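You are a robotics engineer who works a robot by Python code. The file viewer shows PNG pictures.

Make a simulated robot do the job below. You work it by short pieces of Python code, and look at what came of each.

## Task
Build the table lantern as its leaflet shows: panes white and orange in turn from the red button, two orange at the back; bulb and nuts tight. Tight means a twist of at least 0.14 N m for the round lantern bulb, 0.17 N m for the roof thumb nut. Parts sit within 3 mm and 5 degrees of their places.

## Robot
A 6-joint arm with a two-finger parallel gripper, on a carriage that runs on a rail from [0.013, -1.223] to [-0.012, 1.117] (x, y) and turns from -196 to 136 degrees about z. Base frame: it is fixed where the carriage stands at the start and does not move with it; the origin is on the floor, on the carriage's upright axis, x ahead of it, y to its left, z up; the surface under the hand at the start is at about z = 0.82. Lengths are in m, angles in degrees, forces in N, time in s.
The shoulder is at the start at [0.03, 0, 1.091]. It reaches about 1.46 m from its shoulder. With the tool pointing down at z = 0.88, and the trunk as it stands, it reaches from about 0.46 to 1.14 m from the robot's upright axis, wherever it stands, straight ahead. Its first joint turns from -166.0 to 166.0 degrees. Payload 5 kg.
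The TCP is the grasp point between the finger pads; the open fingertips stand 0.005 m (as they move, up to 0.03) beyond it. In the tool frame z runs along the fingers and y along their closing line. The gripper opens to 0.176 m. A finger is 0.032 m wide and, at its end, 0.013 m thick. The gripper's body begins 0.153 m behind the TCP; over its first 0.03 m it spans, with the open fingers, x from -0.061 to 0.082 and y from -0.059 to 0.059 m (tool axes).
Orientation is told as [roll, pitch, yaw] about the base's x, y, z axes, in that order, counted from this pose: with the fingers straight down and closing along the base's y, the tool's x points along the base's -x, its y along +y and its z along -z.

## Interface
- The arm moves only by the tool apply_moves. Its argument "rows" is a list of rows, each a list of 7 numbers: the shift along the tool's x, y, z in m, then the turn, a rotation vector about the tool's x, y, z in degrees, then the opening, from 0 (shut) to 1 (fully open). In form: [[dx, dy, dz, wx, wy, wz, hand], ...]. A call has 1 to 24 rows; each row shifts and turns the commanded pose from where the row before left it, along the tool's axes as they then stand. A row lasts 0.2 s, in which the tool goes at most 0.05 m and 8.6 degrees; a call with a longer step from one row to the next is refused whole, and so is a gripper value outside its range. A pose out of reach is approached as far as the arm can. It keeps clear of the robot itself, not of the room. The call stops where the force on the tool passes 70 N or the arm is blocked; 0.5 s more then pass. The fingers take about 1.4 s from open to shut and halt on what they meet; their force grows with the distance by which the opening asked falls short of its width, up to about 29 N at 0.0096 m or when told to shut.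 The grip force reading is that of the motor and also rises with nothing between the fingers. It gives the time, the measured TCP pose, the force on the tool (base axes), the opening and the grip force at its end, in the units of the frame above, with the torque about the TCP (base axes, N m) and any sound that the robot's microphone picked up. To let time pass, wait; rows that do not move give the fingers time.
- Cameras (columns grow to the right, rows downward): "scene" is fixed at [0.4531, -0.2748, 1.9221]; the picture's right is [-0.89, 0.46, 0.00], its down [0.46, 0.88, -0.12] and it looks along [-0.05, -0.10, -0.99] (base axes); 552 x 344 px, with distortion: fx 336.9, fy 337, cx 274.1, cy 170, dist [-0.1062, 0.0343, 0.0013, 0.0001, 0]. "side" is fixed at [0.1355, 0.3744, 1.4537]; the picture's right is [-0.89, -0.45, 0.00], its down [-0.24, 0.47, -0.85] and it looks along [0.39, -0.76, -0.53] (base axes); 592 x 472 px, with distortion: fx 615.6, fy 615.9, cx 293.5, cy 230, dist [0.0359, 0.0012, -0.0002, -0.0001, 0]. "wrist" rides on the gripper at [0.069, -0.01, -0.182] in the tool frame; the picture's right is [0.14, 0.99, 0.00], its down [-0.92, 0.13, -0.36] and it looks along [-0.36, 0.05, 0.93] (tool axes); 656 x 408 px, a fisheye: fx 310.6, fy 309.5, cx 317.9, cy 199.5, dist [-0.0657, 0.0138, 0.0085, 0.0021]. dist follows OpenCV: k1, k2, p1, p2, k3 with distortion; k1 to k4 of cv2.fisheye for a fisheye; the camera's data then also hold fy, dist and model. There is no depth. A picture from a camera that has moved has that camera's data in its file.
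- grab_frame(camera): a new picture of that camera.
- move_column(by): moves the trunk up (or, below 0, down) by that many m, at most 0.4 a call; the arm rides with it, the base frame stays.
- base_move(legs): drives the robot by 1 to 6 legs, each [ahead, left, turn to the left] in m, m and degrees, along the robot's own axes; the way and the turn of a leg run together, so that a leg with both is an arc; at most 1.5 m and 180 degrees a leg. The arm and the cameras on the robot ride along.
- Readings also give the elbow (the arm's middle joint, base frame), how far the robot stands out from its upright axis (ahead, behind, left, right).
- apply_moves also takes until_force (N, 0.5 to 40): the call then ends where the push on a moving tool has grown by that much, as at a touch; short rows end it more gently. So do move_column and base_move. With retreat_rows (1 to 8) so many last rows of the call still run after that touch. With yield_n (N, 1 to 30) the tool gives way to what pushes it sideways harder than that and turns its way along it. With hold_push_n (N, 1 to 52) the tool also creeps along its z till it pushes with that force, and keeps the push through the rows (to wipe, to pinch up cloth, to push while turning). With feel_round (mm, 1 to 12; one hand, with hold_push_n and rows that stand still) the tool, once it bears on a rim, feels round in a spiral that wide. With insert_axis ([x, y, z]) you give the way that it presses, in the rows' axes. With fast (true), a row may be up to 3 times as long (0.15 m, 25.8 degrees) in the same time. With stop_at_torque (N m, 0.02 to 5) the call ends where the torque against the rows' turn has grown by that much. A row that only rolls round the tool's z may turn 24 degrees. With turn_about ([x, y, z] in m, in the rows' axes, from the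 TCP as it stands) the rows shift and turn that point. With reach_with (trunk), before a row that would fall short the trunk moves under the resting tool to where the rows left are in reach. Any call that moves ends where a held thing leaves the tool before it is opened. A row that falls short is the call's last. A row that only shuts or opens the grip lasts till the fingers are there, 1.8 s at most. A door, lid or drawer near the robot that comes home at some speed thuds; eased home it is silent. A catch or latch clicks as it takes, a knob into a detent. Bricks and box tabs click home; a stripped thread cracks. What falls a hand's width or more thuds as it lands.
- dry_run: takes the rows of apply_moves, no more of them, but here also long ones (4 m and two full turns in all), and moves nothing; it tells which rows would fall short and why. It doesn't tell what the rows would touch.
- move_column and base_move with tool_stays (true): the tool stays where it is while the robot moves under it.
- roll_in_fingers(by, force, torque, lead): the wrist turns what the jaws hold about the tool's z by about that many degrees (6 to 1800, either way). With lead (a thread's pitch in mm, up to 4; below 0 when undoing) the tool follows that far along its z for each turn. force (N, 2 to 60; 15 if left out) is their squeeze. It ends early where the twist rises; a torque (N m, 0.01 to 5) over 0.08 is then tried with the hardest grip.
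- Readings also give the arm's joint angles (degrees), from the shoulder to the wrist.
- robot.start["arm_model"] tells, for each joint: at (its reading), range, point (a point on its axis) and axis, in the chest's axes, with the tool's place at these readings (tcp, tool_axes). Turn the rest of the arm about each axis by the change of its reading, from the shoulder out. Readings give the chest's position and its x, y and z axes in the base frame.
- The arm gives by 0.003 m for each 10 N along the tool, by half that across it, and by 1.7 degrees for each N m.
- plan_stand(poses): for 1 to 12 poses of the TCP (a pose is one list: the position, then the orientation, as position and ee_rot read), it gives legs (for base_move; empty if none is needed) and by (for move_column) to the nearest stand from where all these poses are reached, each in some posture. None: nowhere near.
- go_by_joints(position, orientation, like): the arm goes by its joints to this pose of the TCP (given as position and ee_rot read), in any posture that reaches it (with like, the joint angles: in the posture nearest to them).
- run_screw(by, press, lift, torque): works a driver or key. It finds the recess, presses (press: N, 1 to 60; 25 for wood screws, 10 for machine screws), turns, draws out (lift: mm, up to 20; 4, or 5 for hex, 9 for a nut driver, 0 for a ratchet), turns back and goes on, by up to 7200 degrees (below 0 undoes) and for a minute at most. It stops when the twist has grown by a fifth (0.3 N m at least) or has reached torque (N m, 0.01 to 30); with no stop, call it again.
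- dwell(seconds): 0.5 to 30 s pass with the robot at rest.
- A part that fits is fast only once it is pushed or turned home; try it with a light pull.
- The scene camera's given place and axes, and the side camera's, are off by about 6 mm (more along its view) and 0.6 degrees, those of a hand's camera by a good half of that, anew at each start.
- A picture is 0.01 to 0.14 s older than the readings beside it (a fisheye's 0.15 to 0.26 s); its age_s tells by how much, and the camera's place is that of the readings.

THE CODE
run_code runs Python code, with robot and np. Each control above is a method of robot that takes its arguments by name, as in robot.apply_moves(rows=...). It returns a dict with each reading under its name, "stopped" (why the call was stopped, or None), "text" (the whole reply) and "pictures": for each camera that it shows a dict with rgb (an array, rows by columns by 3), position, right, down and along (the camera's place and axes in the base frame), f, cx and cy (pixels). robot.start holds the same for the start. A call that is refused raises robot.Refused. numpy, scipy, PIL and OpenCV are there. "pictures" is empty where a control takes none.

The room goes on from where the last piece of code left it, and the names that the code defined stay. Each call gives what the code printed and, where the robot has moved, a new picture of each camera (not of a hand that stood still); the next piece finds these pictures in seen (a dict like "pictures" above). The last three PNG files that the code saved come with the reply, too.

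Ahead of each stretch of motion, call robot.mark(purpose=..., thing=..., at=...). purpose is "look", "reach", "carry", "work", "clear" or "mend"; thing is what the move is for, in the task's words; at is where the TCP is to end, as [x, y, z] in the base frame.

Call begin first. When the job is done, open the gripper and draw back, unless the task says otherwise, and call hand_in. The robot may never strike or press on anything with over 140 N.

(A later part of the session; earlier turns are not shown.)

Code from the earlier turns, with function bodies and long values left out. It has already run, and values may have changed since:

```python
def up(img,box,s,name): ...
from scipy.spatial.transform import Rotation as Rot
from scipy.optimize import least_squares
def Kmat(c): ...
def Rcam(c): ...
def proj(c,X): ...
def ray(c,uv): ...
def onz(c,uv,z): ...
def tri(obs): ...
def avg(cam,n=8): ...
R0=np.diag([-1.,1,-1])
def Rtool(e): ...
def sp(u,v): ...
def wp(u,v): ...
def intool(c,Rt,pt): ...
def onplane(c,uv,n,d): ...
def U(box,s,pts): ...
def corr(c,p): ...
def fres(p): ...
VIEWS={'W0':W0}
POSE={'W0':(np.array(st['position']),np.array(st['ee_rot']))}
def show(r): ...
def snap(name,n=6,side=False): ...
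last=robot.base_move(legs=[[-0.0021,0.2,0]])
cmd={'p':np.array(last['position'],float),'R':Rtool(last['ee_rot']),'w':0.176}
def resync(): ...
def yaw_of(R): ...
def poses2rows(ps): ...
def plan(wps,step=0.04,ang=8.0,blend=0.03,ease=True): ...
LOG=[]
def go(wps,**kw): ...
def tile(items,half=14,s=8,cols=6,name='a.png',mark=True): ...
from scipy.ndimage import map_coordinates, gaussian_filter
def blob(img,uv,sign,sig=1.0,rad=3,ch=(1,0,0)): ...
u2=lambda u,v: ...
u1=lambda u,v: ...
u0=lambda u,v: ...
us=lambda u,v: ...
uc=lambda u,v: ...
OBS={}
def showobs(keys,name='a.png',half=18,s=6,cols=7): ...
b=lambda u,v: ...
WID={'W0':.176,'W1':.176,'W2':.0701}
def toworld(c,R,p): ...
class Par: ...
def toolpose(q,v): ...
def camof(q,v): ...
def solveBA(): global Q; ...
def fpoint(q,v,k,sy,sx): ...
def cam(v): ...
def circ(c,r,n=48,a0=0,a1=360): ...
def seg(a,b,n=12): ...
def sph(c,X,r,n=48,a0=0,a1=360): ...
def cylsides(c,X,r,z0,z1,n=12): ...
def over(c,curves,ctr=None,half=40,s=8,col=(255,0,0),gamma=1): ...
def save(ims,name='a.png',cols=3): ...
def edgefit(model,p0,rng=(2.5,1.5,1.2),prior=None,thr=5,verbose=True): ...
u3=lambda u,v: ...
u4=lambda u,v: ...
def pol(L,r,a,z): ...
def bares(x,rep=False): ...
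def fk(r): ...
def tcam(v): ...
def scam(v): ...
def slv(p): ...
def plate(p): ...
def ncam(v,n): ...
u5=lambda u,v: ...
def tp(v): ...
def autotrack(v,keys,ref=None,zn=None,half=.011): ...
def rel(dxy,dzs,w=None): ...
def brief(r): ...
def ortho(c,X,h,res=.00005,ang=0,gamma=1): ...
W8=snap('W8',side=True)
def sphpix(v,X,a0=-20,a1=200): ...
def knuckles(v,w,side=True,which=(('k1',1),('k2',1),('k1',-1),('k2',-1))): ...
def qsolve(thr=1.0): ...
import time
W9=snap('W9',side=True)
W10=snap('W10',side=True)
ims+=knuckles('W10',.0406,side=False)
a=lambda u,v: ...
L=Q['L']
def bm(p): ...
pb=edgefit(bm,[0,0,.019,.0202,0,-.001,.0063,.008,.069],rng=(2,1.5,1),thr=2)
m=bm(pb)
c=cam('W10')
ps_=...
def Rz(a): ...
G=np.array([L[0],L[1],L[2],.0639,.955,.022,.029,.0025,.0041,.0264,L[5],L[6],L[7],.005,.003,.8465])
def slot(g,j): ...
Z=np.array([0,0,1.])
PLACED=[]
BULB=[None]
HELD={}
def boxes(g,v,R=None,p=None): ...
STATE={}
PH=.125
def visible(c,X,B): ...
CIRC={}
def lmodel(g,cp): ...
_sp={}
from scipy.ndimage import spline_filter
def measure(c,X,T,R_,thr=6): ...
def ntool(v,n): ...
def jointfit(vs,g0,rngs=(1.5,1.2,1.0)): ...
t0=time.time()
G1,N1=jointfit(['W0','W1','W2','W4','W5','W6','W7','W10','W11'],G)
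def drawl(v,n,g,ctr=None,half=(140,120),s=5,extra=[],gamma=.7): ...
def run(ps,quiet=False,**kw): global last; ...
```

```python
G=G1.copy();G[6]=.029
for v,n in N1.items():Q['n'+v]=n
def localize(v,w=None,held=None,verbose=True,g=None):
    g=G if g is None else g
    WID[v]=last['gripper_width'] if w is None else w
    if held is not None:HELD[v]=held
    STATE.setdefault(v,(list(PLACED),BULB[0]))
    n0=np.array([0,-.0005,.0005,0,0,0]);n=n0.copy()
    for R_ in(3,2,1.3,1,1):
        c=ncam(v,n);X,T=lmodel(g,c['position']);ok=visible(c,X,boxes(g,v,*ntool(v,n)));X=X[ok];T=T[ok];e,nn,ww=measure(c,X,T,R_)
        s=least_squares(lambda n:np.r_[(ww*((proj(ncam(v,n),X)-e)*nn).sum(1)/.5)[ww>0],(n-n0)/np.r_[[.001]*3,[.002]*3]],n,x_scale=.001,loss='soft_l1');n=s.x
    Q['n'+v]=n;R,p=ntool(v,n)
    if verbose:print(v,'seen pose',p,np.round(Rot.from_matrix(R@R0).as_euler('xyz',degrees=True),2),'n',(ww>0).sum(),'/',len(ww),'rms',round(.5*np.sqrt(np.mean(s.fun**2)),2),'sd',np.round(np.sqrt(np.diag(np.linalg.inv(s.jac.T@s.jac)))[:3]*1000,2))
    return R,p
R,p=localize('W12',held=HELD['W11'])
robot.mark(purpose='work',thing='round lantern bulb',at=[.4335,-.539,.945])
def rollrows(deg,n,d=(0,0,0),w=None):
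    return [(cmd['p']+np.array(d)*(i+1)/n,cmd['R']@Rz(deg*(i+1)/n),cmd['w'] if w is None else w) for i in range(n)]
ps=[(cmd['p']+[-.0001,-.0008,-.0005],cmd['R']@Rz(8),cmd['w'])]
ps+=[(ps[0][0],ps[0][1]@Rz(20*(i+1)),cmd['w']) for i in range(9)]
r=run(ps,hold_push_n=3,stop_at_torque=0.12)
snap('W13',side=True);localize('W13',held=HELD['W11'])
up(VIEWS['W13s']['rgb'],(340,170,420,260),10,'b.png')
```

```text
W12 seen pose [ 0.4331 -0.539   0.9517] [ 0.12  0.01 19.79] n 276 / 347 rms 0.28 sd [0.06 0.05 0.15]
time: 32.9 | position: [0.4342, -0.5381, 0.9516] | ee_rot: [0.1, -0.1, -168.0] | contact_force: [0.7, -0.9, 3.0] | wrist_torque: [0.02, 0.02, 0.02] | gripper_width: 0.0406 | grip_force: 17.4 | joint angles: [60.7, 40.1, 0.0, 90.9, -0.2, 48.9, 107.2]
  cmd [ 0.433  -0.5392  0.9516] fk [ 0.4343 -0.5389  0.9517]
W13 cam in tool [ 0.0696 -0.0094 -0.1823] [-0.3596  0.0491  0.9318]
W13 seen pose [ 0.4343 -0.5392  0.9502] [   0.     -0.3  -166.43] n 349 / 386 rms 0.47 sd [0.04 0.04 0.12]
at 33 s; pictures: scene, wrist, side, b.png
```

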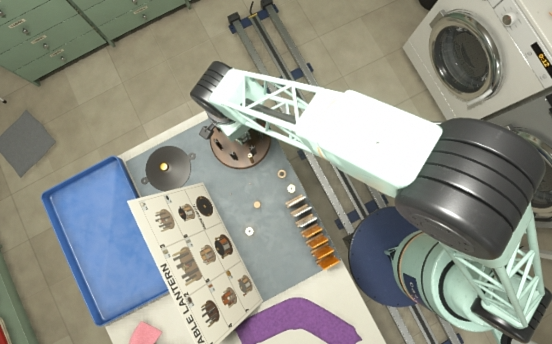

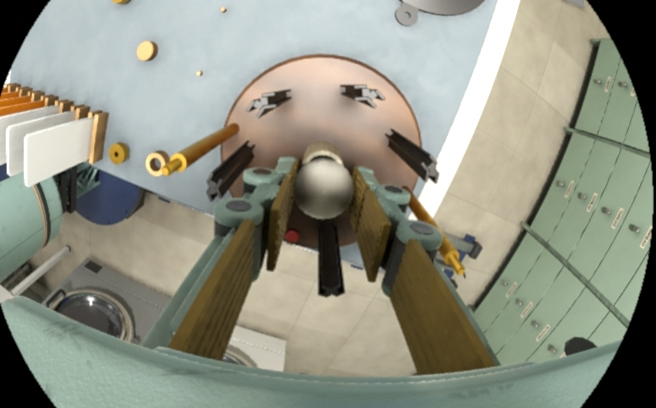

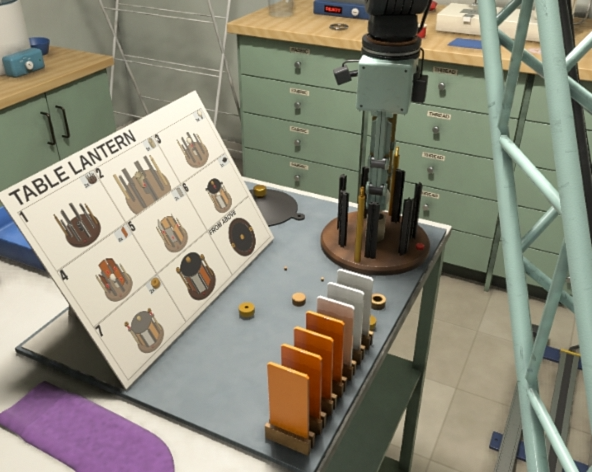

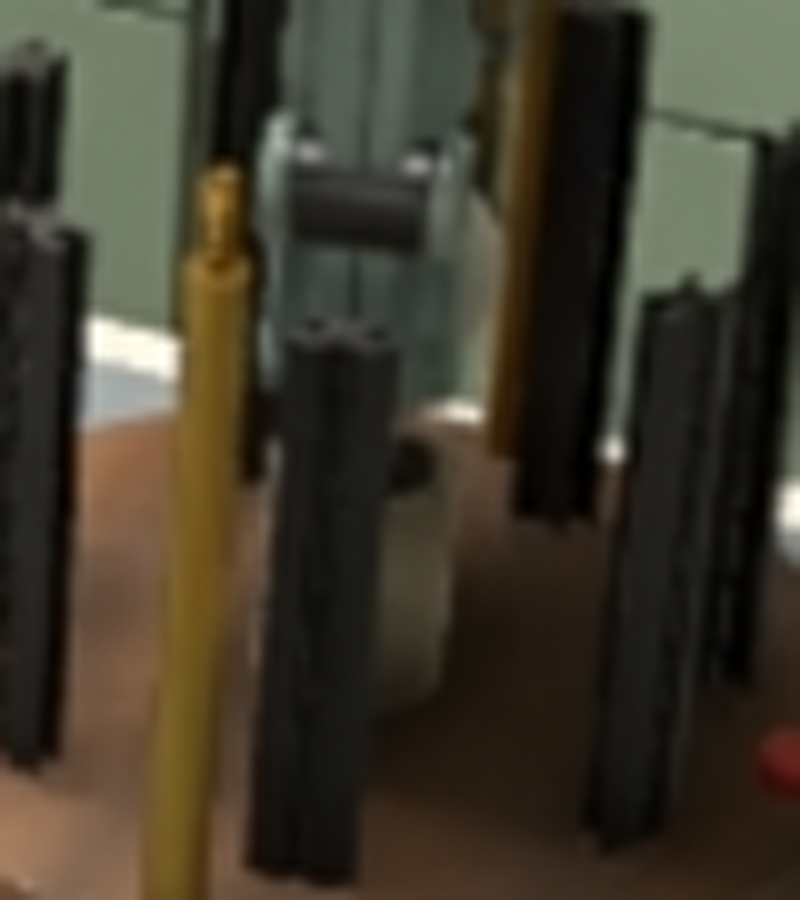

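```python
btn=CIRC.pop('button');TAB=dict(CIRC);CIRC.clear()
BTN=(np.hypot(*(btn[0][:2]-G[:2])),btn[0][2],btn[1])
_lm=lmodel
def lmodel(g,cp):
    X,T=_lm(g,cp);t=np.arange(20)*2*np.pi/20
    return np.vstack([X,pol(g,BTN[0],180,BTN[1])+BTN[2]*np.c_[np.cos(t),np.sin(t),0*t]]),np.vstack([T,np.c_[-np.sin(t),np.cos(t),0*t]])
def tmodel():
    t=np.arange(28)*2*np.pi/28
    return np.vstack([o+r*np.c_[np.cos(t),np.sin(t),0*t] for o,r in TAB.values()]),np.vstack([np.c_[-np.sin(t),np.cos(t),0*t]]*len(TAB))
def mv(X,g,d):
    o=np.array([g[0],g[1],0]);return (X-o)@Rot.from_rotvec([0,0,d[2]]).as_matrix().T+o+[d[0],d[1],0]
def sidefit(v,g,pr=[.002,.002,.03]):
    c=cam(v);d=np.zeros(3)
    B=boxes(g,v[:-1],*ntool(v[:-1],Q['n'+v[:-1]])) if v[-1]=='s' else boxes(g,v)
    X,T=lmodel(g,c['position']);ok=visible(c,X,B)&((abs(T[:,2])>.9)|(X[:,2]<.86));X=X[ok];T=T[ok]
    for R_ in(2,1.3,1):
        e,nn,ww=measure(c,mv(X,g,d),T,R_);s=least_squares(lambda d:np.r_[(ww*((proj(c,mv(X,g,d))-e)*nn).sum(1)/.3),d/pr],d,x_scale=.001,loss='soft_l1');d=s.x
    print(v,'side: base shift mm',np.round(d[:2]*1000,2),'deg',round(np.degrees(d[2]),2));return d
for v in('S0','W4s','W8s','W10s','W11s','W12s','W13s'):sidefit(v,G)
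def localize(v,w=None,held=None,verbose=True,g=None,pr=[.001,.001,.02],upd=False):
    global G
    g=G if g is None else g
    if w is not None or v not in WID:WID[v]=last['gripper_width'] if w is None else w
    if held is not None:HELD[v]=held
    STATE.setdefault(v,(list(PLACED),BULB[0]))
    n0=np.array([0,-.0005,.0005,0,0,0,0,0,0]);n=n0.copy()
    for R_ in(3.5,2.5,2,1.3,1,1):
        c=ncam(v,n[:6]);B=boxes(g,v,*ntool(v,n[:6]));X,T=lmodel(g,c['position']);ok=visible(c,X,B);X=X[ok];T=T[ok]
        Xt,Tt=tmodel();ok=visible(c,Xt,B);Xt=Xt[ok];Tt=Tt[ok]
        XX=lambda n:np.vstack([mv(X,g,n[6:]),Xt]);e,nn,ww=measure(c,XX(n),np.vstack([T,Tt]),R_)
        s=least_squares(lambda n:np.r_[(ww*((proj(ncam(v,n[:6]),XX(n))-e)*nn).sum(1)/.5)[ww>0],(n-n0)/np.r_[[.0008]*3,[.002]*3,pr]],n,x_scale=.001,loss='soft_l1');n=s.x
    Q['n'+v]=n[:6];R,p=ntool(v,n[:6]);g2=g.copy();g2[:3]+=n[6:];GV[v]=g2
    if upd:G=g2
    if verbose:print(v,'seen pose',p,np.round(Rot.from_matrix(R@R0).as_euler('xyz',degrees=True),2),'base',g2[:2],round(np.degrees(g2[2]),2),'n',(ww>0).sum(),'/',len(ww),len(Xt),'rms',round(.5*np.sqrt(np.mean(s.fun**2)),2))
    return R,p,g2
GV={}
for v in('W5','W7','W10','W11','W12','W13'):localize(v)
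save(drawl('W13',Q['nW13'],GV['W13'],half=(190,150),s=4,extra=[circ(*t) for t in TAB.values()]))
```

```text
S0 side: base shift mm [-0.14 -0.13] deg -0.05
W4s side: base shift mm [-0.26  0.36] deg -0.0
W8s side: base shift mm [-0.09 -0.21] deg -0.05
W10s side: base shift mm [-0.29  0.32] deg 0.0
W11s side: base shift mm [-0.3   0.38] deg 0.05
W12s side: base shift mm [-0.07  0.56] deg 0.13
W13s side: base shift mm [-0.    0.45] deg 0.15
W5 seen pose [ 0.4323 -0.537   0.9397] [  0.06  -0.08 -70.01] base [ 0.4336 -0.5386] 0.56 n 262 / 331 25 rms 0.29
W7 seen pose [ 0.434  -0.5378  0.892 ] [ -0.08   0.01 -70.  ] base [ 0.4333 -0.5387] 0.57 n 237 / 294 0 rms 0.37
W10 seen pose [ 0.4339 -0.5396  1.0474] [ 0.09 -0.22 19.78] base [ 0.434  -0.5391] 0.88 n 277 / 358 56 rms 0.29
W11 seen pose [ 0.4351 -0.54    0.9647] [ 0.28 -0.11 19.85] base [ 0.4335 -0.5392] 0.73 n 288 / 347 56 rms 0.27
W12 seen pose [ 0.4327 -0.5389  0.9517] [ 0.07 -0.03 19.75] base [ 0.4332 -0.539 ] 0.62 n 266 / 340 56 rms 0.27
W13 seen pose [ 0.4325 -0.538   0.9502] [   0.07   -0.23 -167.9 ] base [ 0.4319 -0.5379] -0.79 n 298 / 407 88 rms 0.33
at 33 s; pictures: a.png
```

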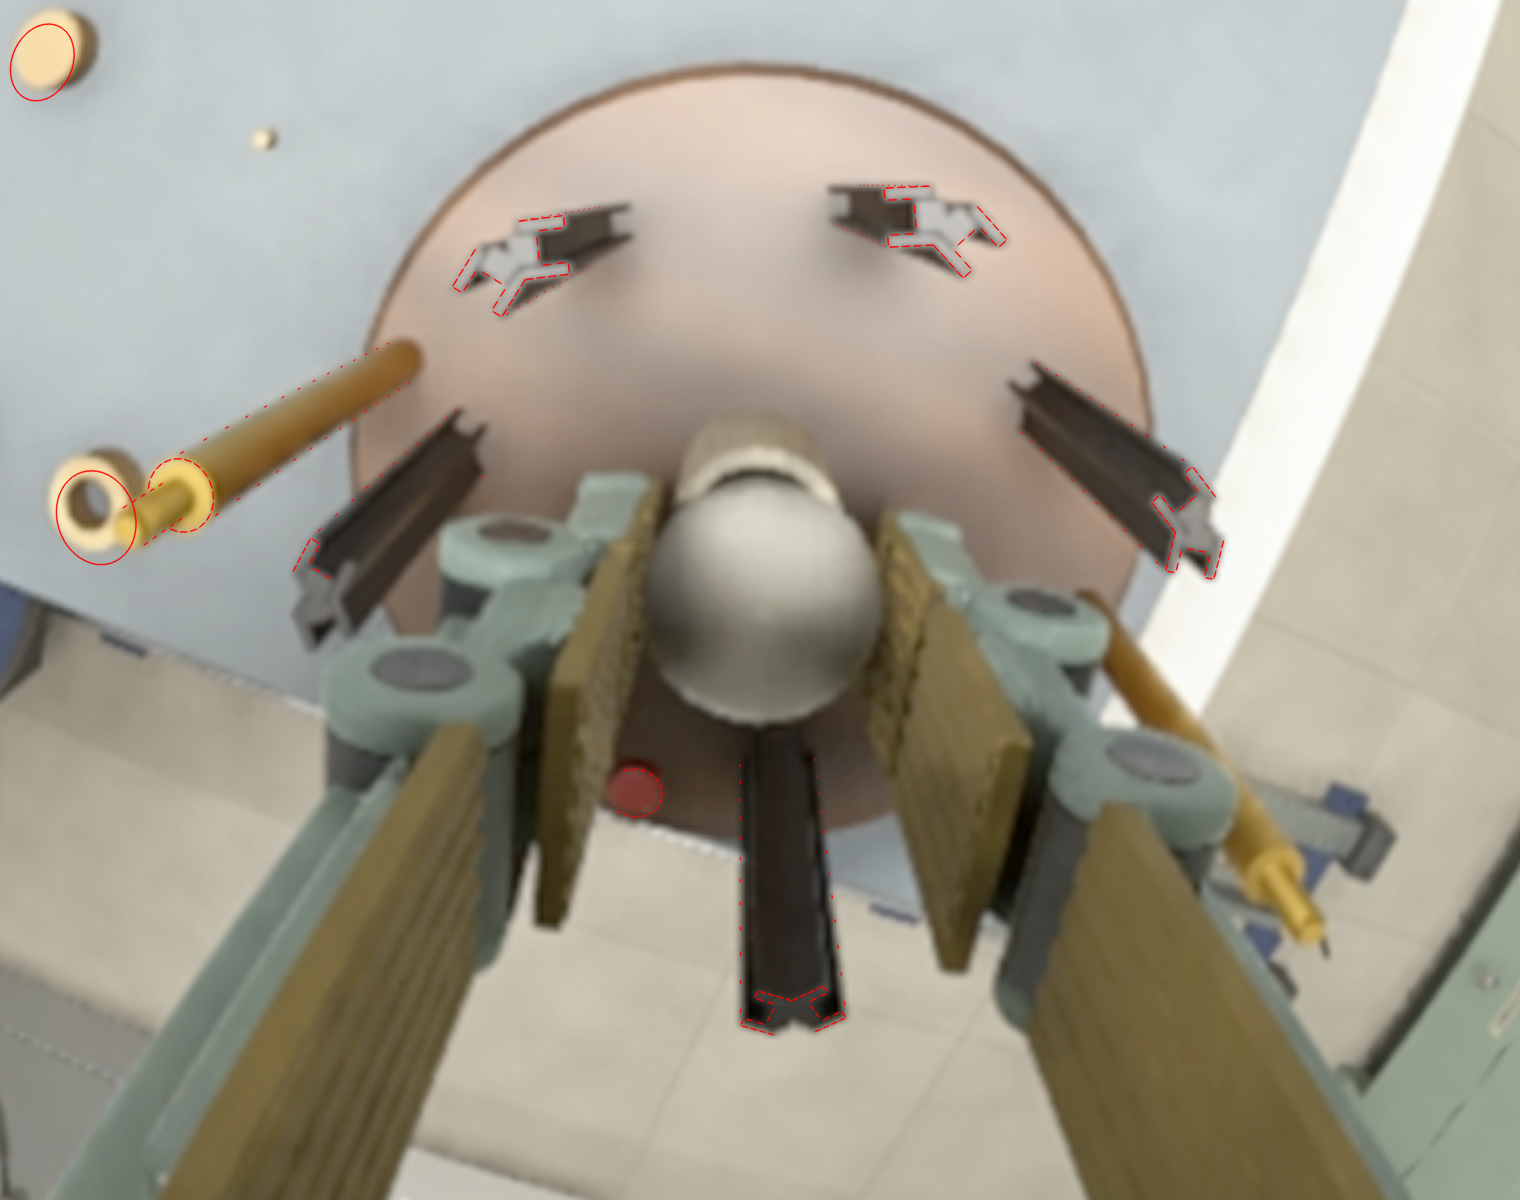

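```python
print(r['pictures']['wrist']['age_s'],VIEWS['W13']['age_s'],seen['wrist']['age_s'])
for nm,pic in(('W13a',r['pictures']['wrist']),('W13b',seen['wrist']),('W13c',avg('wrist'))):
    VIEWS[nm]=pic;POSE[nm]=(POSE['W13'][0],POSE['W13'][1]+[0,0,1.0]);localize(nm,held=HELD['W11'],pr=[1e-5]*3);print(pic['age_s'],pic['position'],pic['right']);del POSE[nm]
c=scam('W13');q=dict(Q);q['ztW13']=Q['ztW10']
cur=[seg([0,-.0345,.0],[0,-.0345,.03]),seg([.012,-.049,-.015],[-.012,-.049,-.015]),seg([.012,-.05,-.065],[-.012,-.05,-.065])]
c2=scam('W12');save([over(c,cur,half=40),over(c2,[k*[1,-1,1] for k in cur],half=40)])
```

```text
Traceback (most recent call last):
  File "code33", line 2, in <module>
    print(r['pictures']['wrist']['age_s'],VIEWS['W13']['age_s'],seen['wrist']['age_s'])
          ~~~~~~~~~~~~~^^^^^^^^^
KeyError: 'wrist'
at 33 s; pictures: none, as the robot has not moved
```

```python
print(VIEWS['W13']['age_s'],seen['wrist']['age_s'])
for nm,pic in(('W13a',VIEWS['W13']),('W13b',seen['wrist']),('W13c',avg('wrist'))):
    VIEWS[nm]=pic;POSE[nm]=(POSE['W13'][0],POSE['W13'][1]+[0,0,1.0]);localize(nm,held=HELD['W11'],pr=[1e-5]*3);print(pic['age_s'],pic['position'],pic['right']);del POSE[nm]
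c=scam('W13')
cur=[seg([0,-.0345,.0],[0,-.0345,.03]),seg([.012,-.049,-.015],[-.012,-.049,-.015]),seg([.012,-.05,-.065],[-.012,-.05,-.065])]
c2=scam('W12');save([over(c,cur,half=40),over(c2,[k*[1,-1,1] for k in cur],half=40)])
```

```text
0.231 0.231
W13a seen pose [ 0.4343 -0.5392  0.9503] [   0.     -0.31 -166.42] base [ 0.4336 -0.5391] 0.65 n 357 / 394 80 rms 0.32
0.231 [ 0.5006 -0.5141  1.1338] [ 0.339  -0.9407  0.0011]
W13b seen pose [ 0.4343 -0.5392  0.9503] [   0.01   -0.32 -166.42] base [ 0.4336 -0.5391] 0.65 n 353 / 394 80 rms 0.33
0.231 [ 0.5006 -0.5141  1.1338] [ 0.339  -0.9407  0.0011]
W13c seen pose [ 0.4343 -0.5392  0.9503] [   0.01   -0.31 -166.42] base [ 0.4336 -0.5391] 0.65 n 354 / 394 80 rms 0.32
0.231 [ 0.5006 -0.5141  1.1338] [ 0.339  -0.9407  0.0011]
at 33 s; pictures: a.png
```

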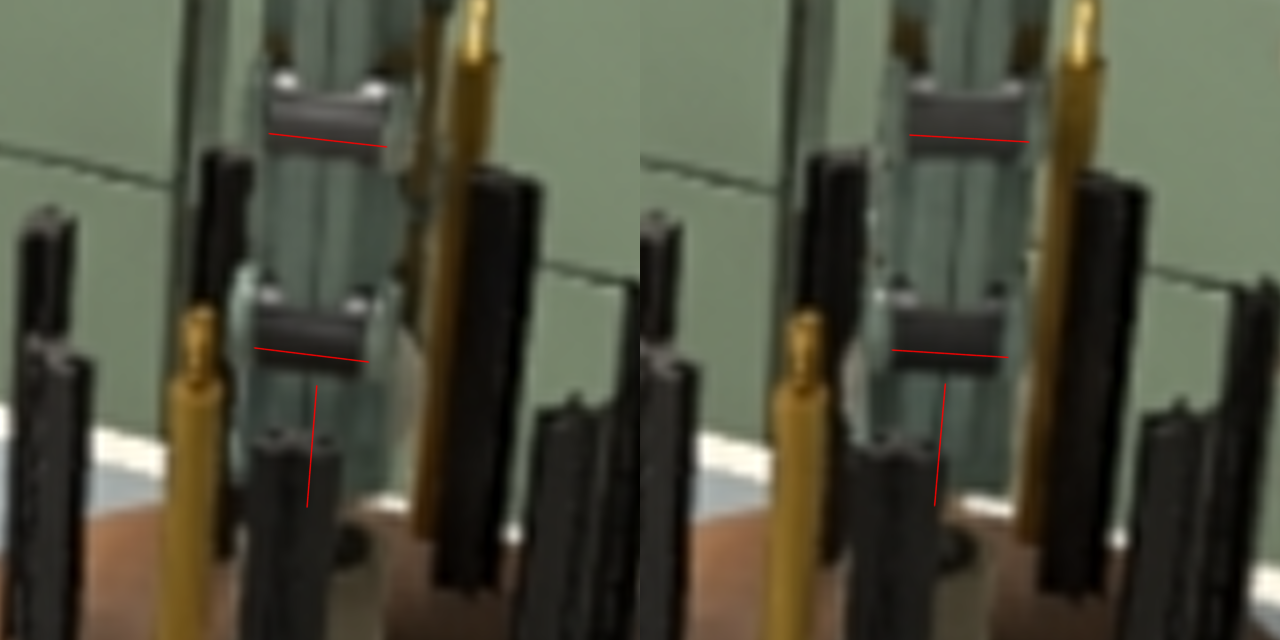

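```python
last=robot.roll_in_fingers(by=1440,force=15,torque=0.19,lead=2.8);brief(last)
print({k:v for k,v in last.items() if k not in('pictures','text')})
snap('W14',side=True);localize('W14',held=HELD['W11']);sidefit('W14s',G)
up(VIEWS['W14s']['rgb'],(340,170,420,260),10,'b.png')
```

```text
time: 79.3 | position: [0.4343, -0.5372, 0.9437] | ee_rot: [0.1, -0.2, -92.7] | contact_force: [-1.0, 0.3, -0.3] | mean force: [0.17, -0.11, 0.06] | wrist_torque: [0.04, 0.0, -0.01] | gripper_width: 0.0593 | grip_force: 0.0 | joint angles: [60.8, 40.4, 0.0, 91.3, 0.0, 48.0, 31.7] | fingers rolled: 881.0 | strokes: 7 | stopped: the twist at the wrist rose to the torque asked for
{'stopped': 'the twist at the wrist rose to the torque asked for', 'time': 79.3, 'position': [0.4343, -0.5372, 0.9437], 'ee_rot': [0.1, -0.2, -92.7], 'contact_force': [-1.0, 0.3, -0.3], 'mean force': [0.17, -0.11, 0.06], 'wrist_torque': [0.04, 0.0, -0.01], 'gripper_width': 0.0593, 'grip_force': 0.0, 'joint angles': [60.8, 40.4, 0.0, 91.3, 0.0, 48.0, 31.7], 'elbow': [0.25, -0.2041, 1.5554], 'trunk travel left (down, up)': [-0.058, 0.292], 'robot x, y, heading': [-0.0014, 0.1954, -0.2], 'stands out': [0.505, 0.247, 1.154, 1.65], 'chest position': [-0.0015, 0.1949, 1.0902], 'chest axes': [[1.0, -0.0043, 0.0], [0.0043, 1.0, 0.0], [0.0, 0.0, 1.0]], 'fingers rolled': 881.0, 'strokes': 7}
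W14 cam in tool [ 0.0694 -0.0097 -0.184 ] [-0.3583  0.0523  0.9321]
W14 seen pose [ 0.4341 -0.5379  0.9433] [  0.17  -0.38 -92.7 ] base [ 0.4339 -0.5387] 0.76 n 275 / 351 0 rms 0.36
W14s side: base shift mm [-0.08  0.42] deg 0.07
at 79 s; pictures: scene, wrist, side, b.png
```

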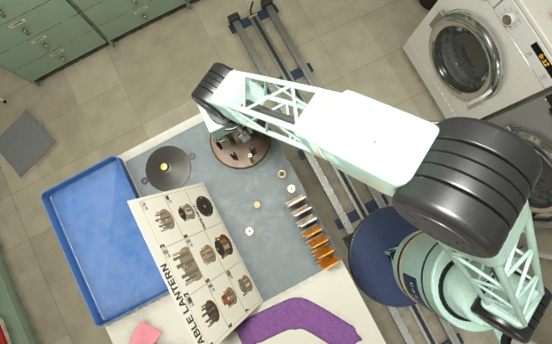

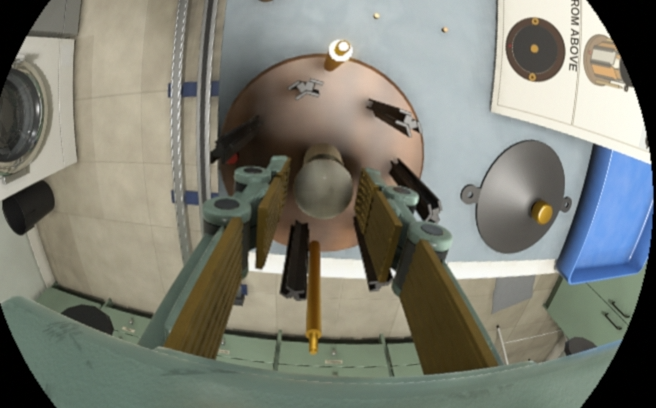

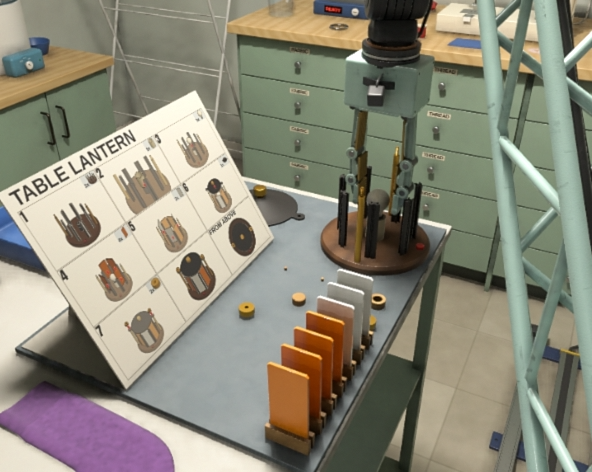

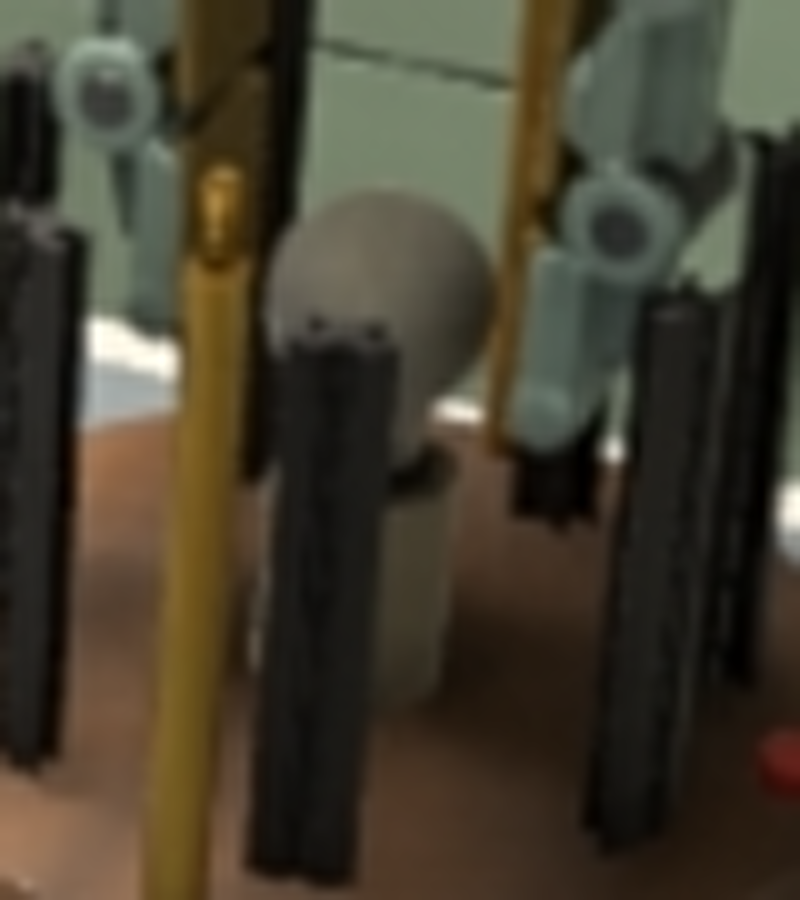

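```python
cs_=[(cam('W14'),0,360),(cam('W14s'),150,360)]
pb2=edgefit(lambda p:[(c,sph(c,p[:3],.02,50,a,b)) for c,a,b in cs_],[.4336,-.539,.925],thr=3);BULB[0]=pb2[2]
def panepts(p,dim):
    # p: x,y,z of top centre, yaw, lean(about u), tilt(about n)
    R=Rot.from_euler('zxy',[0,p[4],p[5]]).as_matrix();R=Rot.from_rotvec([0,0,p[3]]).as_matrix()@R
    return lambda u,n,z:np.array(p[:3])+R@[u*dim[0]/2,n*dim[1]/2,-z],R
def panecurves(c,p,dim,z0=.006,z1=.10,top=True,bottom=None,nn=14):
    f,R=panepts(p,dim);o=[]
    cor=[(u,n) for u in(1,-1) for n in(1,-1)];d=np.array([R.T@(f(u,n,0)-c['position']) for u,n in cor])[:,:2];m=d.mean(0);an=np.arctan2(m[0]*d[:,1]-m[1]*d[:,0],d@m)
    for i in(an.argmin(),an.argmax()):o.append(seg(f(*cor[i],z0),f(*cor[i],z1),nn))
    if top:o+=[seg(f(-.8,n,0),f(.8,n,0),10) for n in(1,-1)]
    return o
RK=np.array([[.3715-.0005*i,-.2755+.0337*i,.9545,np.radians(.65),0,0] for i in range(7)]);DIM=np.array([.052,.004])
def rackboxes(RK,skip=()):
    B=[]
    for i,p in enumerate(RK):
        if i in skip:continue
        f,R=panepts(p,DIM);B.append((f(0,0,.062),R,np.array([DIM[0]/2-5e-4,DIM[1]/2-5e-4,.0615])))
    return B
vs=['W0','W1','W2','W8','W9','W11','W12','S0'];cams={v:cam(v) for v in vs}
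x=np.r_[RK.ravel(),DIM];x0=x.copy()
for R_ in(3.5,2.5,1.5,1.2,1):
    D=[];RK=x[:42].reshape(7,6);DIM=x[42:]
    for v,c in cams.items():
        B=rackboxes(RK)+(boxes(G,v,*ntool(v,Q['n'+v])) if v in POSE else [])
        for i in range(7):
            cu=panecurves(c,RK[i],DIM);X=np.vstack(cu);T=np.vstack([np.gradient(k,axis=0) for k in cu]);T/=np.linalg.norm(T,axis=1,keepdims=True);ok=visible(c,X,B)
            if ok.any():e,nn,w=measure(c,X,T,R_);D.append((c,i,e,nn,w*ok))
    cache={}
    def res(x):
        o=[]
        for k,(c,i,e,nn,w) in enumerate(D):
            key=(k,x[6*i:6*i+6].tobytes(),x[42:].tobytes())
            if key not in cache:cache[key]=(w*((proj(c,np.vstack(panecurves(c,x[6*i:6*i+6],x[42:])))-e)*nn).sum(1)/.4)[w>0]
            o.append(cache[key])
        return np.r_[np.concatenate(o),(x-x0)/np.r_[[.002,.002,.002,.02,.02,.005]*7,.001,.0005]]
    s=least_squares(res,x,x_scale=.001,loss='soft_l1',max_nfev=8);x=s.x
RK=x[:42].reshape(7,6);DIM=x[42:];print(np.c_[RK[:,:3],np.degrees(RK[:,3:])],DIM,.4*np.sqrt(np.mean(s.fun**2)))
save([over(cams[v],[k for p in RK for k in panecurves(cams[v],p,DIM)],half=h,s=sc) for v,h,sc in(('W8',(95,150),4),('S0',(65,100),6))])
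```

```text
fit [ 0.4339 -0.538   0.9239] sd [0.08 0.12 0.38] rms 0.43
[[ 0.3703 -0.2745  0.9559  2.7053 -1.5719  0.3204]
 [ 0.3701 -0.2405  0.9557  2.1284 -1.5964  0.0523]
 [ 0.3697 -0.2056  0.9555  1.7337 -2.4856 -0.1233]
 [ 0.3694 -0.172   0.9555  1.1932 -2.04    0.1232]
 [ 0.3692 -0.1383  0.956   0.5021 -2.0243 -0.0816]
 [ 0.3691 -0.1051  0.9562  0.845  -2.1722 -0.1606]
 [ 0.3687 -0.0718  0.9538  1.5319 -1.2127  0.334 ]] [0.0522 0.0025] 0.4008054571636209
at 79 s; pictures: a.png
```

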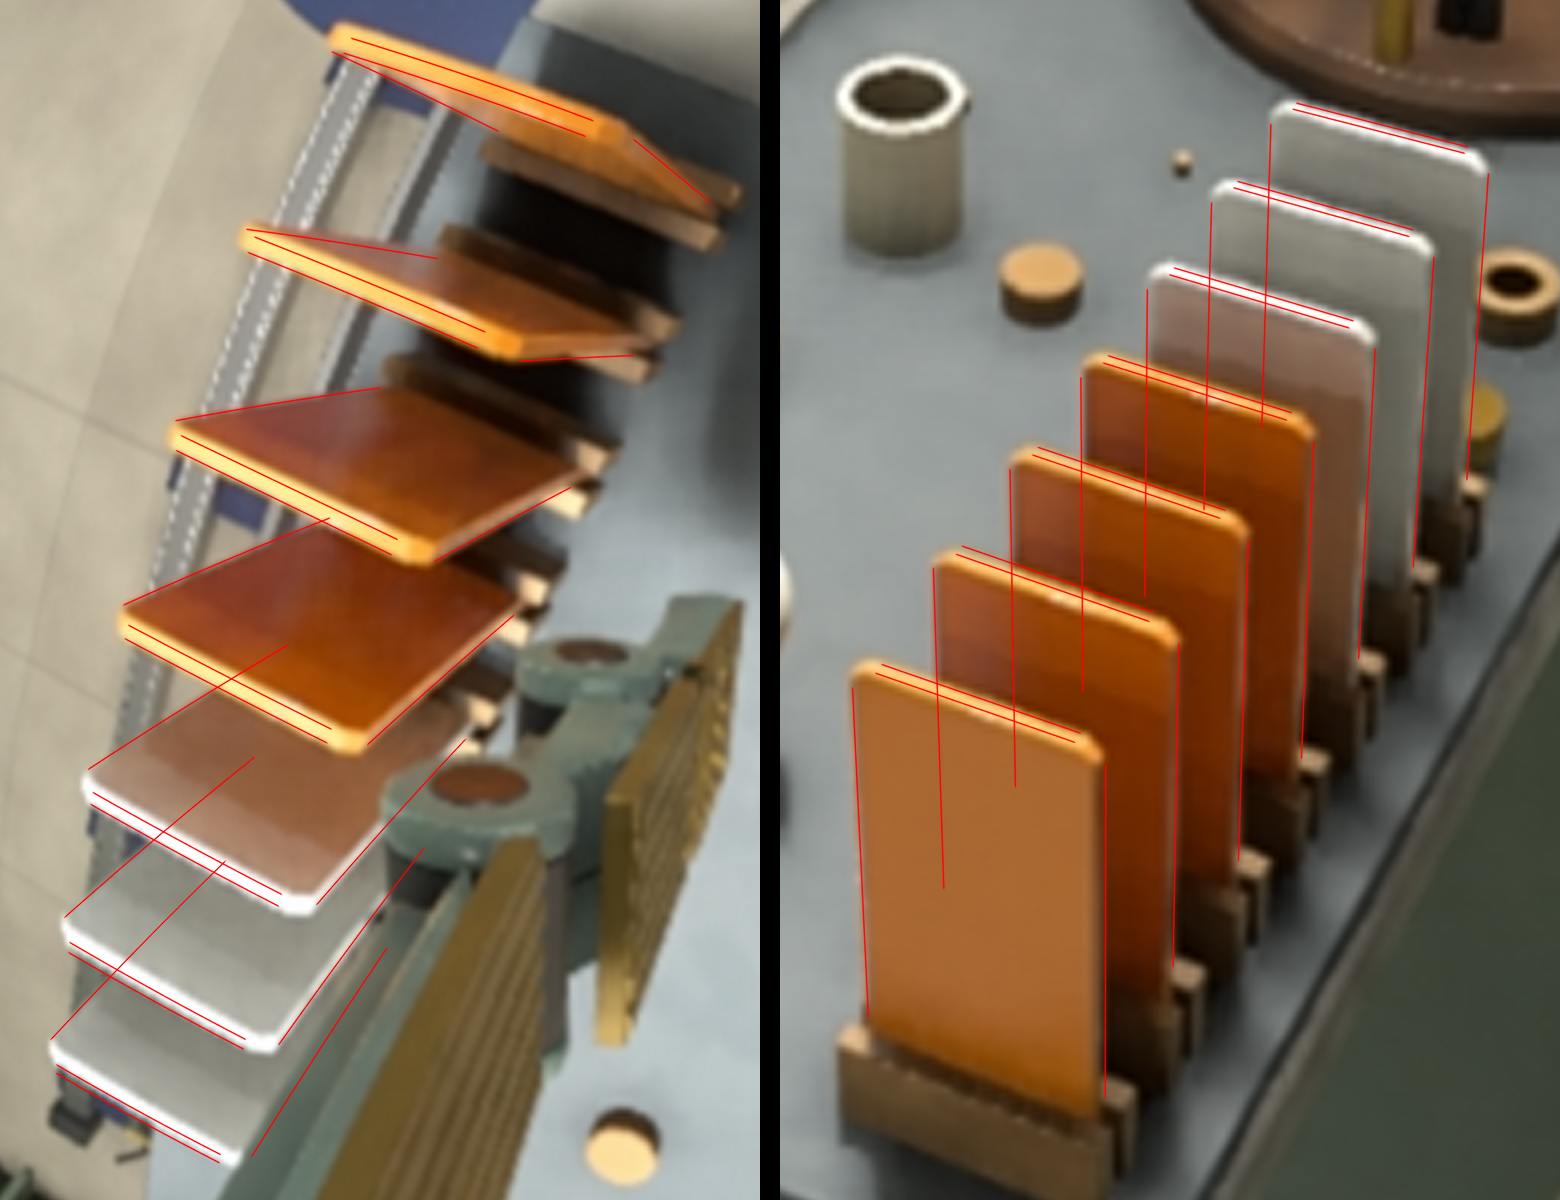

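```python
a=lambda u,v:U((100,0),4.5,[(u,v)])[0]
w8=[((66,1216),(262,1336)),((80,1081),(294,1207)),((105,921),(335,1049)),((147,735),(389,866)),((206,524),(470,651)),((287,300),(568,419)),((388,73),(686,180))]
def rackfit(x0,vs,rngs,act=range(7)):
    global RK,DIM,cams
    cams={v:cam(v) for v in vs};x=x0.copy()
    for R_ in rngs:
        D=[];RK=x[:42].reshape(7,6);DIM=x[42:]
        for v,c in cams.items():
            B=rackboxes(RK)+(boxes(G,v,*ntool(v,Q['n'+v])) if v in POSE else [])
            for i in act:
                cu=panecurves(c,RK[i],DIM);X=np.vstack(cu);T=np.vstack([np.gradient(k,axis=0) for k in cu]);T/=np.linalg.norm(T,axis=1,keepdims=True);ok=visible(c,X,B)
                if ok.any():e,nn,w=measure(c,X,T,R_);D.append((c,i,e,nn,w*ok))
        cache={}
        def res(x):
            o=[]
            for k,(c,i,e,nn,w) in enumerate(D):
                key=(k,x[6*i:6*i+6].tobytes(),x[42:].tobytes())
                if key not in cache:cache[key]=(w*((proj(c,np.vstack(panecurves(c,x[6*i:6*i+6],x[42:])))-e)*nn).sum(1)/.4)[w>0]
                o.append(cache[key])
            return np.r_[np.concatenate(o),(x-x0)/np.r_[[.002,.002,.002,.02,.02,.002]*7,.001,.00005]]
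        s=least_squares(res,x,x_scale=.001,loss='soft_l1',max_nfev=8);x=s.x
    RK=x[:42].reshape(7,6);DIM=x[42:];print(np.c_[RK[:,:3],np.degrees(RK[:,3:])],DIM,.4*np.sqrt(np.mean(s.fun**2)))
I=[]
for p,q in w8:
    X=onz(cam('W8'),[a(*p),a(*q)],.9538);d=X[1]-X[0];I.append([*X.mean(0),np.arctan2(d[1],d[0]),0,0])
I=np.array(I);print(I);I[:,3]=np.median(I[:,3])
rackfit(np.r_[I.ravel(),.052,.004],['W0','W1','W2','W8','W9','S0'],(2,1.5,1.2,1))
save([over(cams[v],[k for p in RK for k in panecurves(cams[v],p,DIM)],half=h,s=sc) for v,h,sc in(('W8',(95,150),4),('S0',(65,100),6))])
```

```text
[[ 0.3706 -0.2739  0.9538 -0.0231  0.      0.    ]
 [ 0.3706 -0.2398  0.9538 -0.0021  0.      0.    ]
 [ 0.3703 -0.2057  0.9538  0.0126  0.      0.    ]
 [ 0.3702 -0.1722  0.9538 -0.001   0.      0.    ]
 [ 0.3701 -0.1382  0.9538  0.0081  0.      0.    ]
 [ 0.3698 -0.1047  0.9538  0.0074  0.      0.    ]
 [ 0.3693 -0.071   0.9538  0.0135  0.      0.    ]]
[[ 0.3705 -0.2747  0.9546  1.0301 -1.5373  0.0406]
 [ 0.3701 -0.2408  0.9545  1.1865 -1.1921  0.0126]
 [ 0.3695 -0.206   0.9551 -0.099  -0.9333  0.0514]
 [ 0.3694 -0.1723  0.9545  1.4794 -1.9462  0.0947]
 [ 0.3689 -0.1383  0.9547  0.5643 -0.9816  0.1438]
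 [ 0.3685 -0.1047  0.9545  1.0215 -0.1873  0.2988]
 [ 0.3683 -0.0708  0.9544  0.5496 -1.7424  0.0578]] [0.0514 0.0041] 0.3178918365263943
at 79 s; pictures: a.png
```

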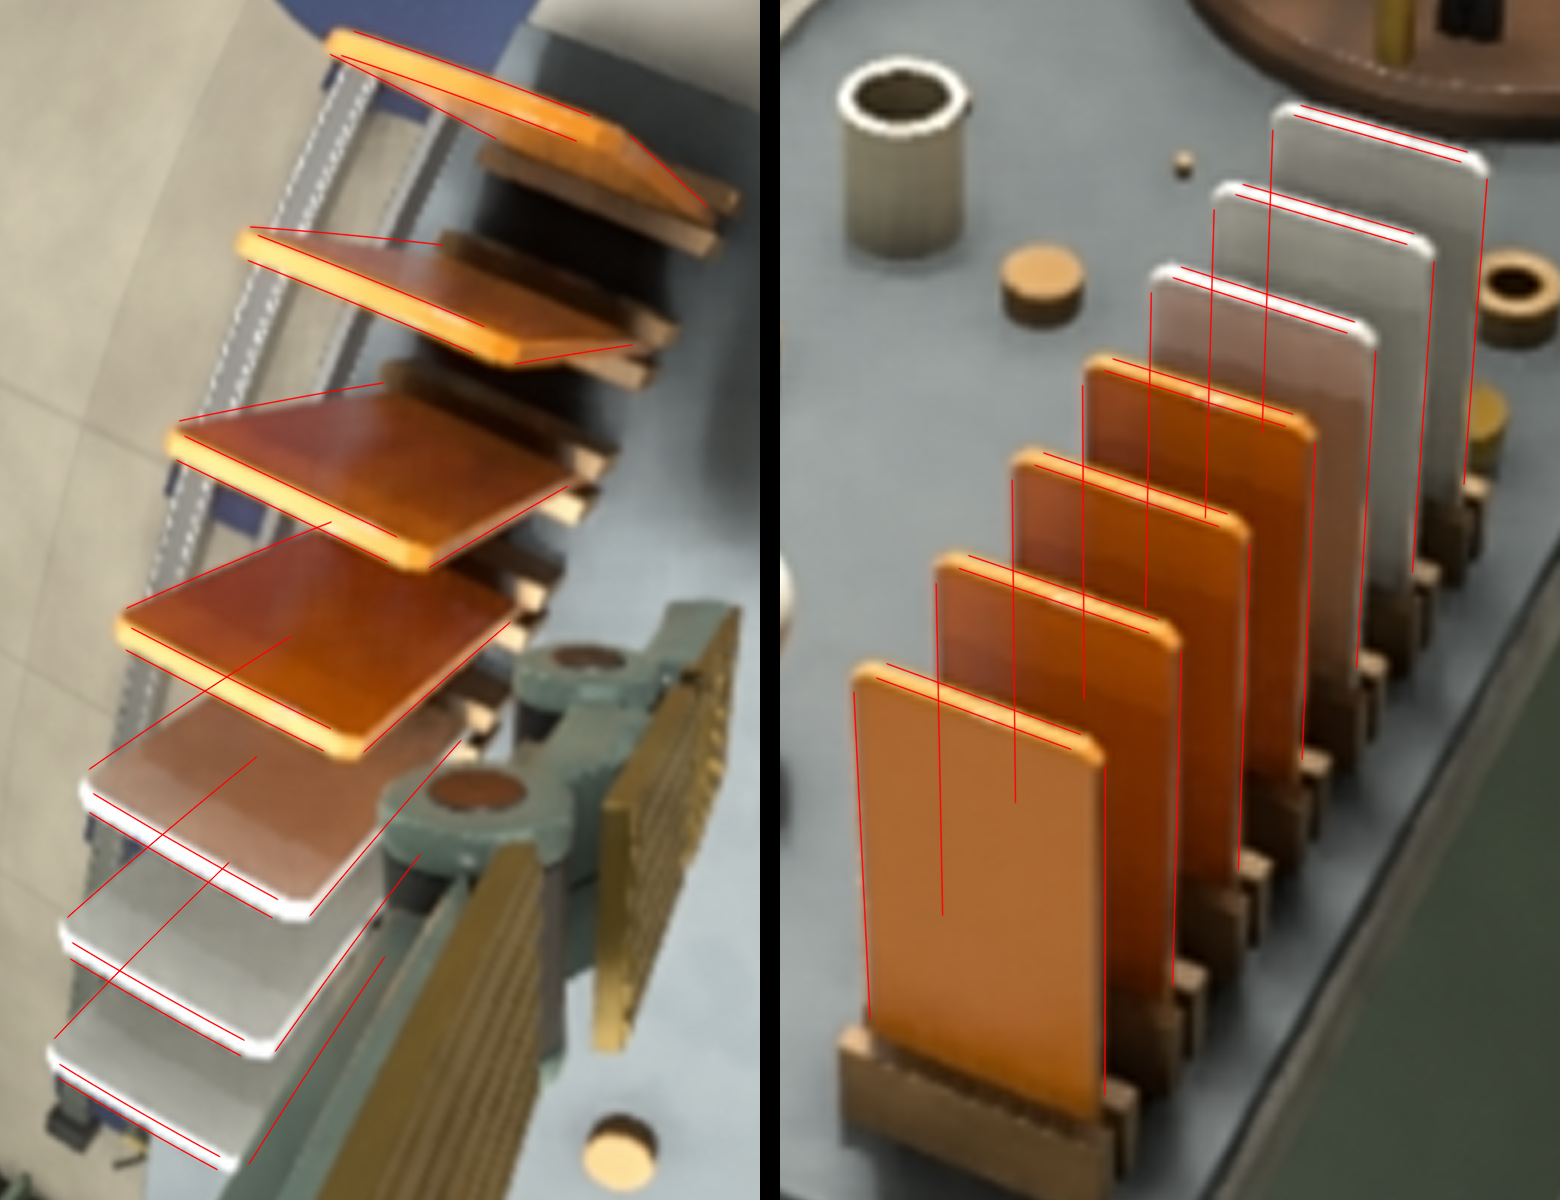

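```python
RK=np.array([[.3705-.00038*i,-.2745+.0339*i,.9546,np.radians(.65),0,0] for i in range(7)]);DIM=np.array([.0515,.004])
cmd['p']=np.array([.4338,-.5382,.9435]);cmd['R']=Rtool([0,0,-92.7]);cmd['w']=.0593
def still(ps,n=1):return ps+[ps[-1]]*n
P6=RK[6,:3]
ps=still(plan([([.4338,-.5382,1.0],-92.7,.052),([.432,-.53,1.05],-88,.04),([P6[0]+.004,P6[1]-.03,1.04],-4,.016),([P6[0],P6[1],.995],.65,.016)],blend=.03))
print(len(ps),robot.dry_run(rows=poses2rows(ps+[(P6+[0,0,.005],ps[-1][1],.016),(P6+[0,0,.17],ps[-1][1],.016)]))['text'])
robot.mark(purpose='reach',thing='orange pane',at=[P6[0],P6[1],.961])
run(ps)
snap('W15',side=True);WID['W15']=last['gripper_width'];Q['nW15']=np.array([0,-.0005,.0005,0,0,0])
save([over(cam(v),[k for p in RK[3:] for k in panecurves(cam(v),p,DIM)],ctr=proj(cam(v),P6+[0,-.02,0])[0],half=h,s=sc) for v,h,sc in(('W15',(95,110),4),('W15s',(60,75),6))])
```

```text
17 every row is in reach
time: 83.2 | position: [0.3706, -0.0694, 0.9926] | ee_rot: [-0.3, -0.2, 0.4] | contact_force: [-0.4, -0.2, -0.2] | wrist_torque: [0.0, 0.0, 0.02] | gripper_width: 0.0156 | grip_force: 0.0 | joint angles: [37.3, 11.1, 0.0, 140.7, -0.4, 28.0, -37.7]
  cmd [ 0.3682 -0.0711  0.995 ] fk [ 0.3702 -0.0704  0.994 ]
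W15 cam in tool [ 0.0673 -0.0113 -0.1835] [-0.357   0.0504  0.9328]
at 83 s; pictures: scene, wrist, side, a.png
```

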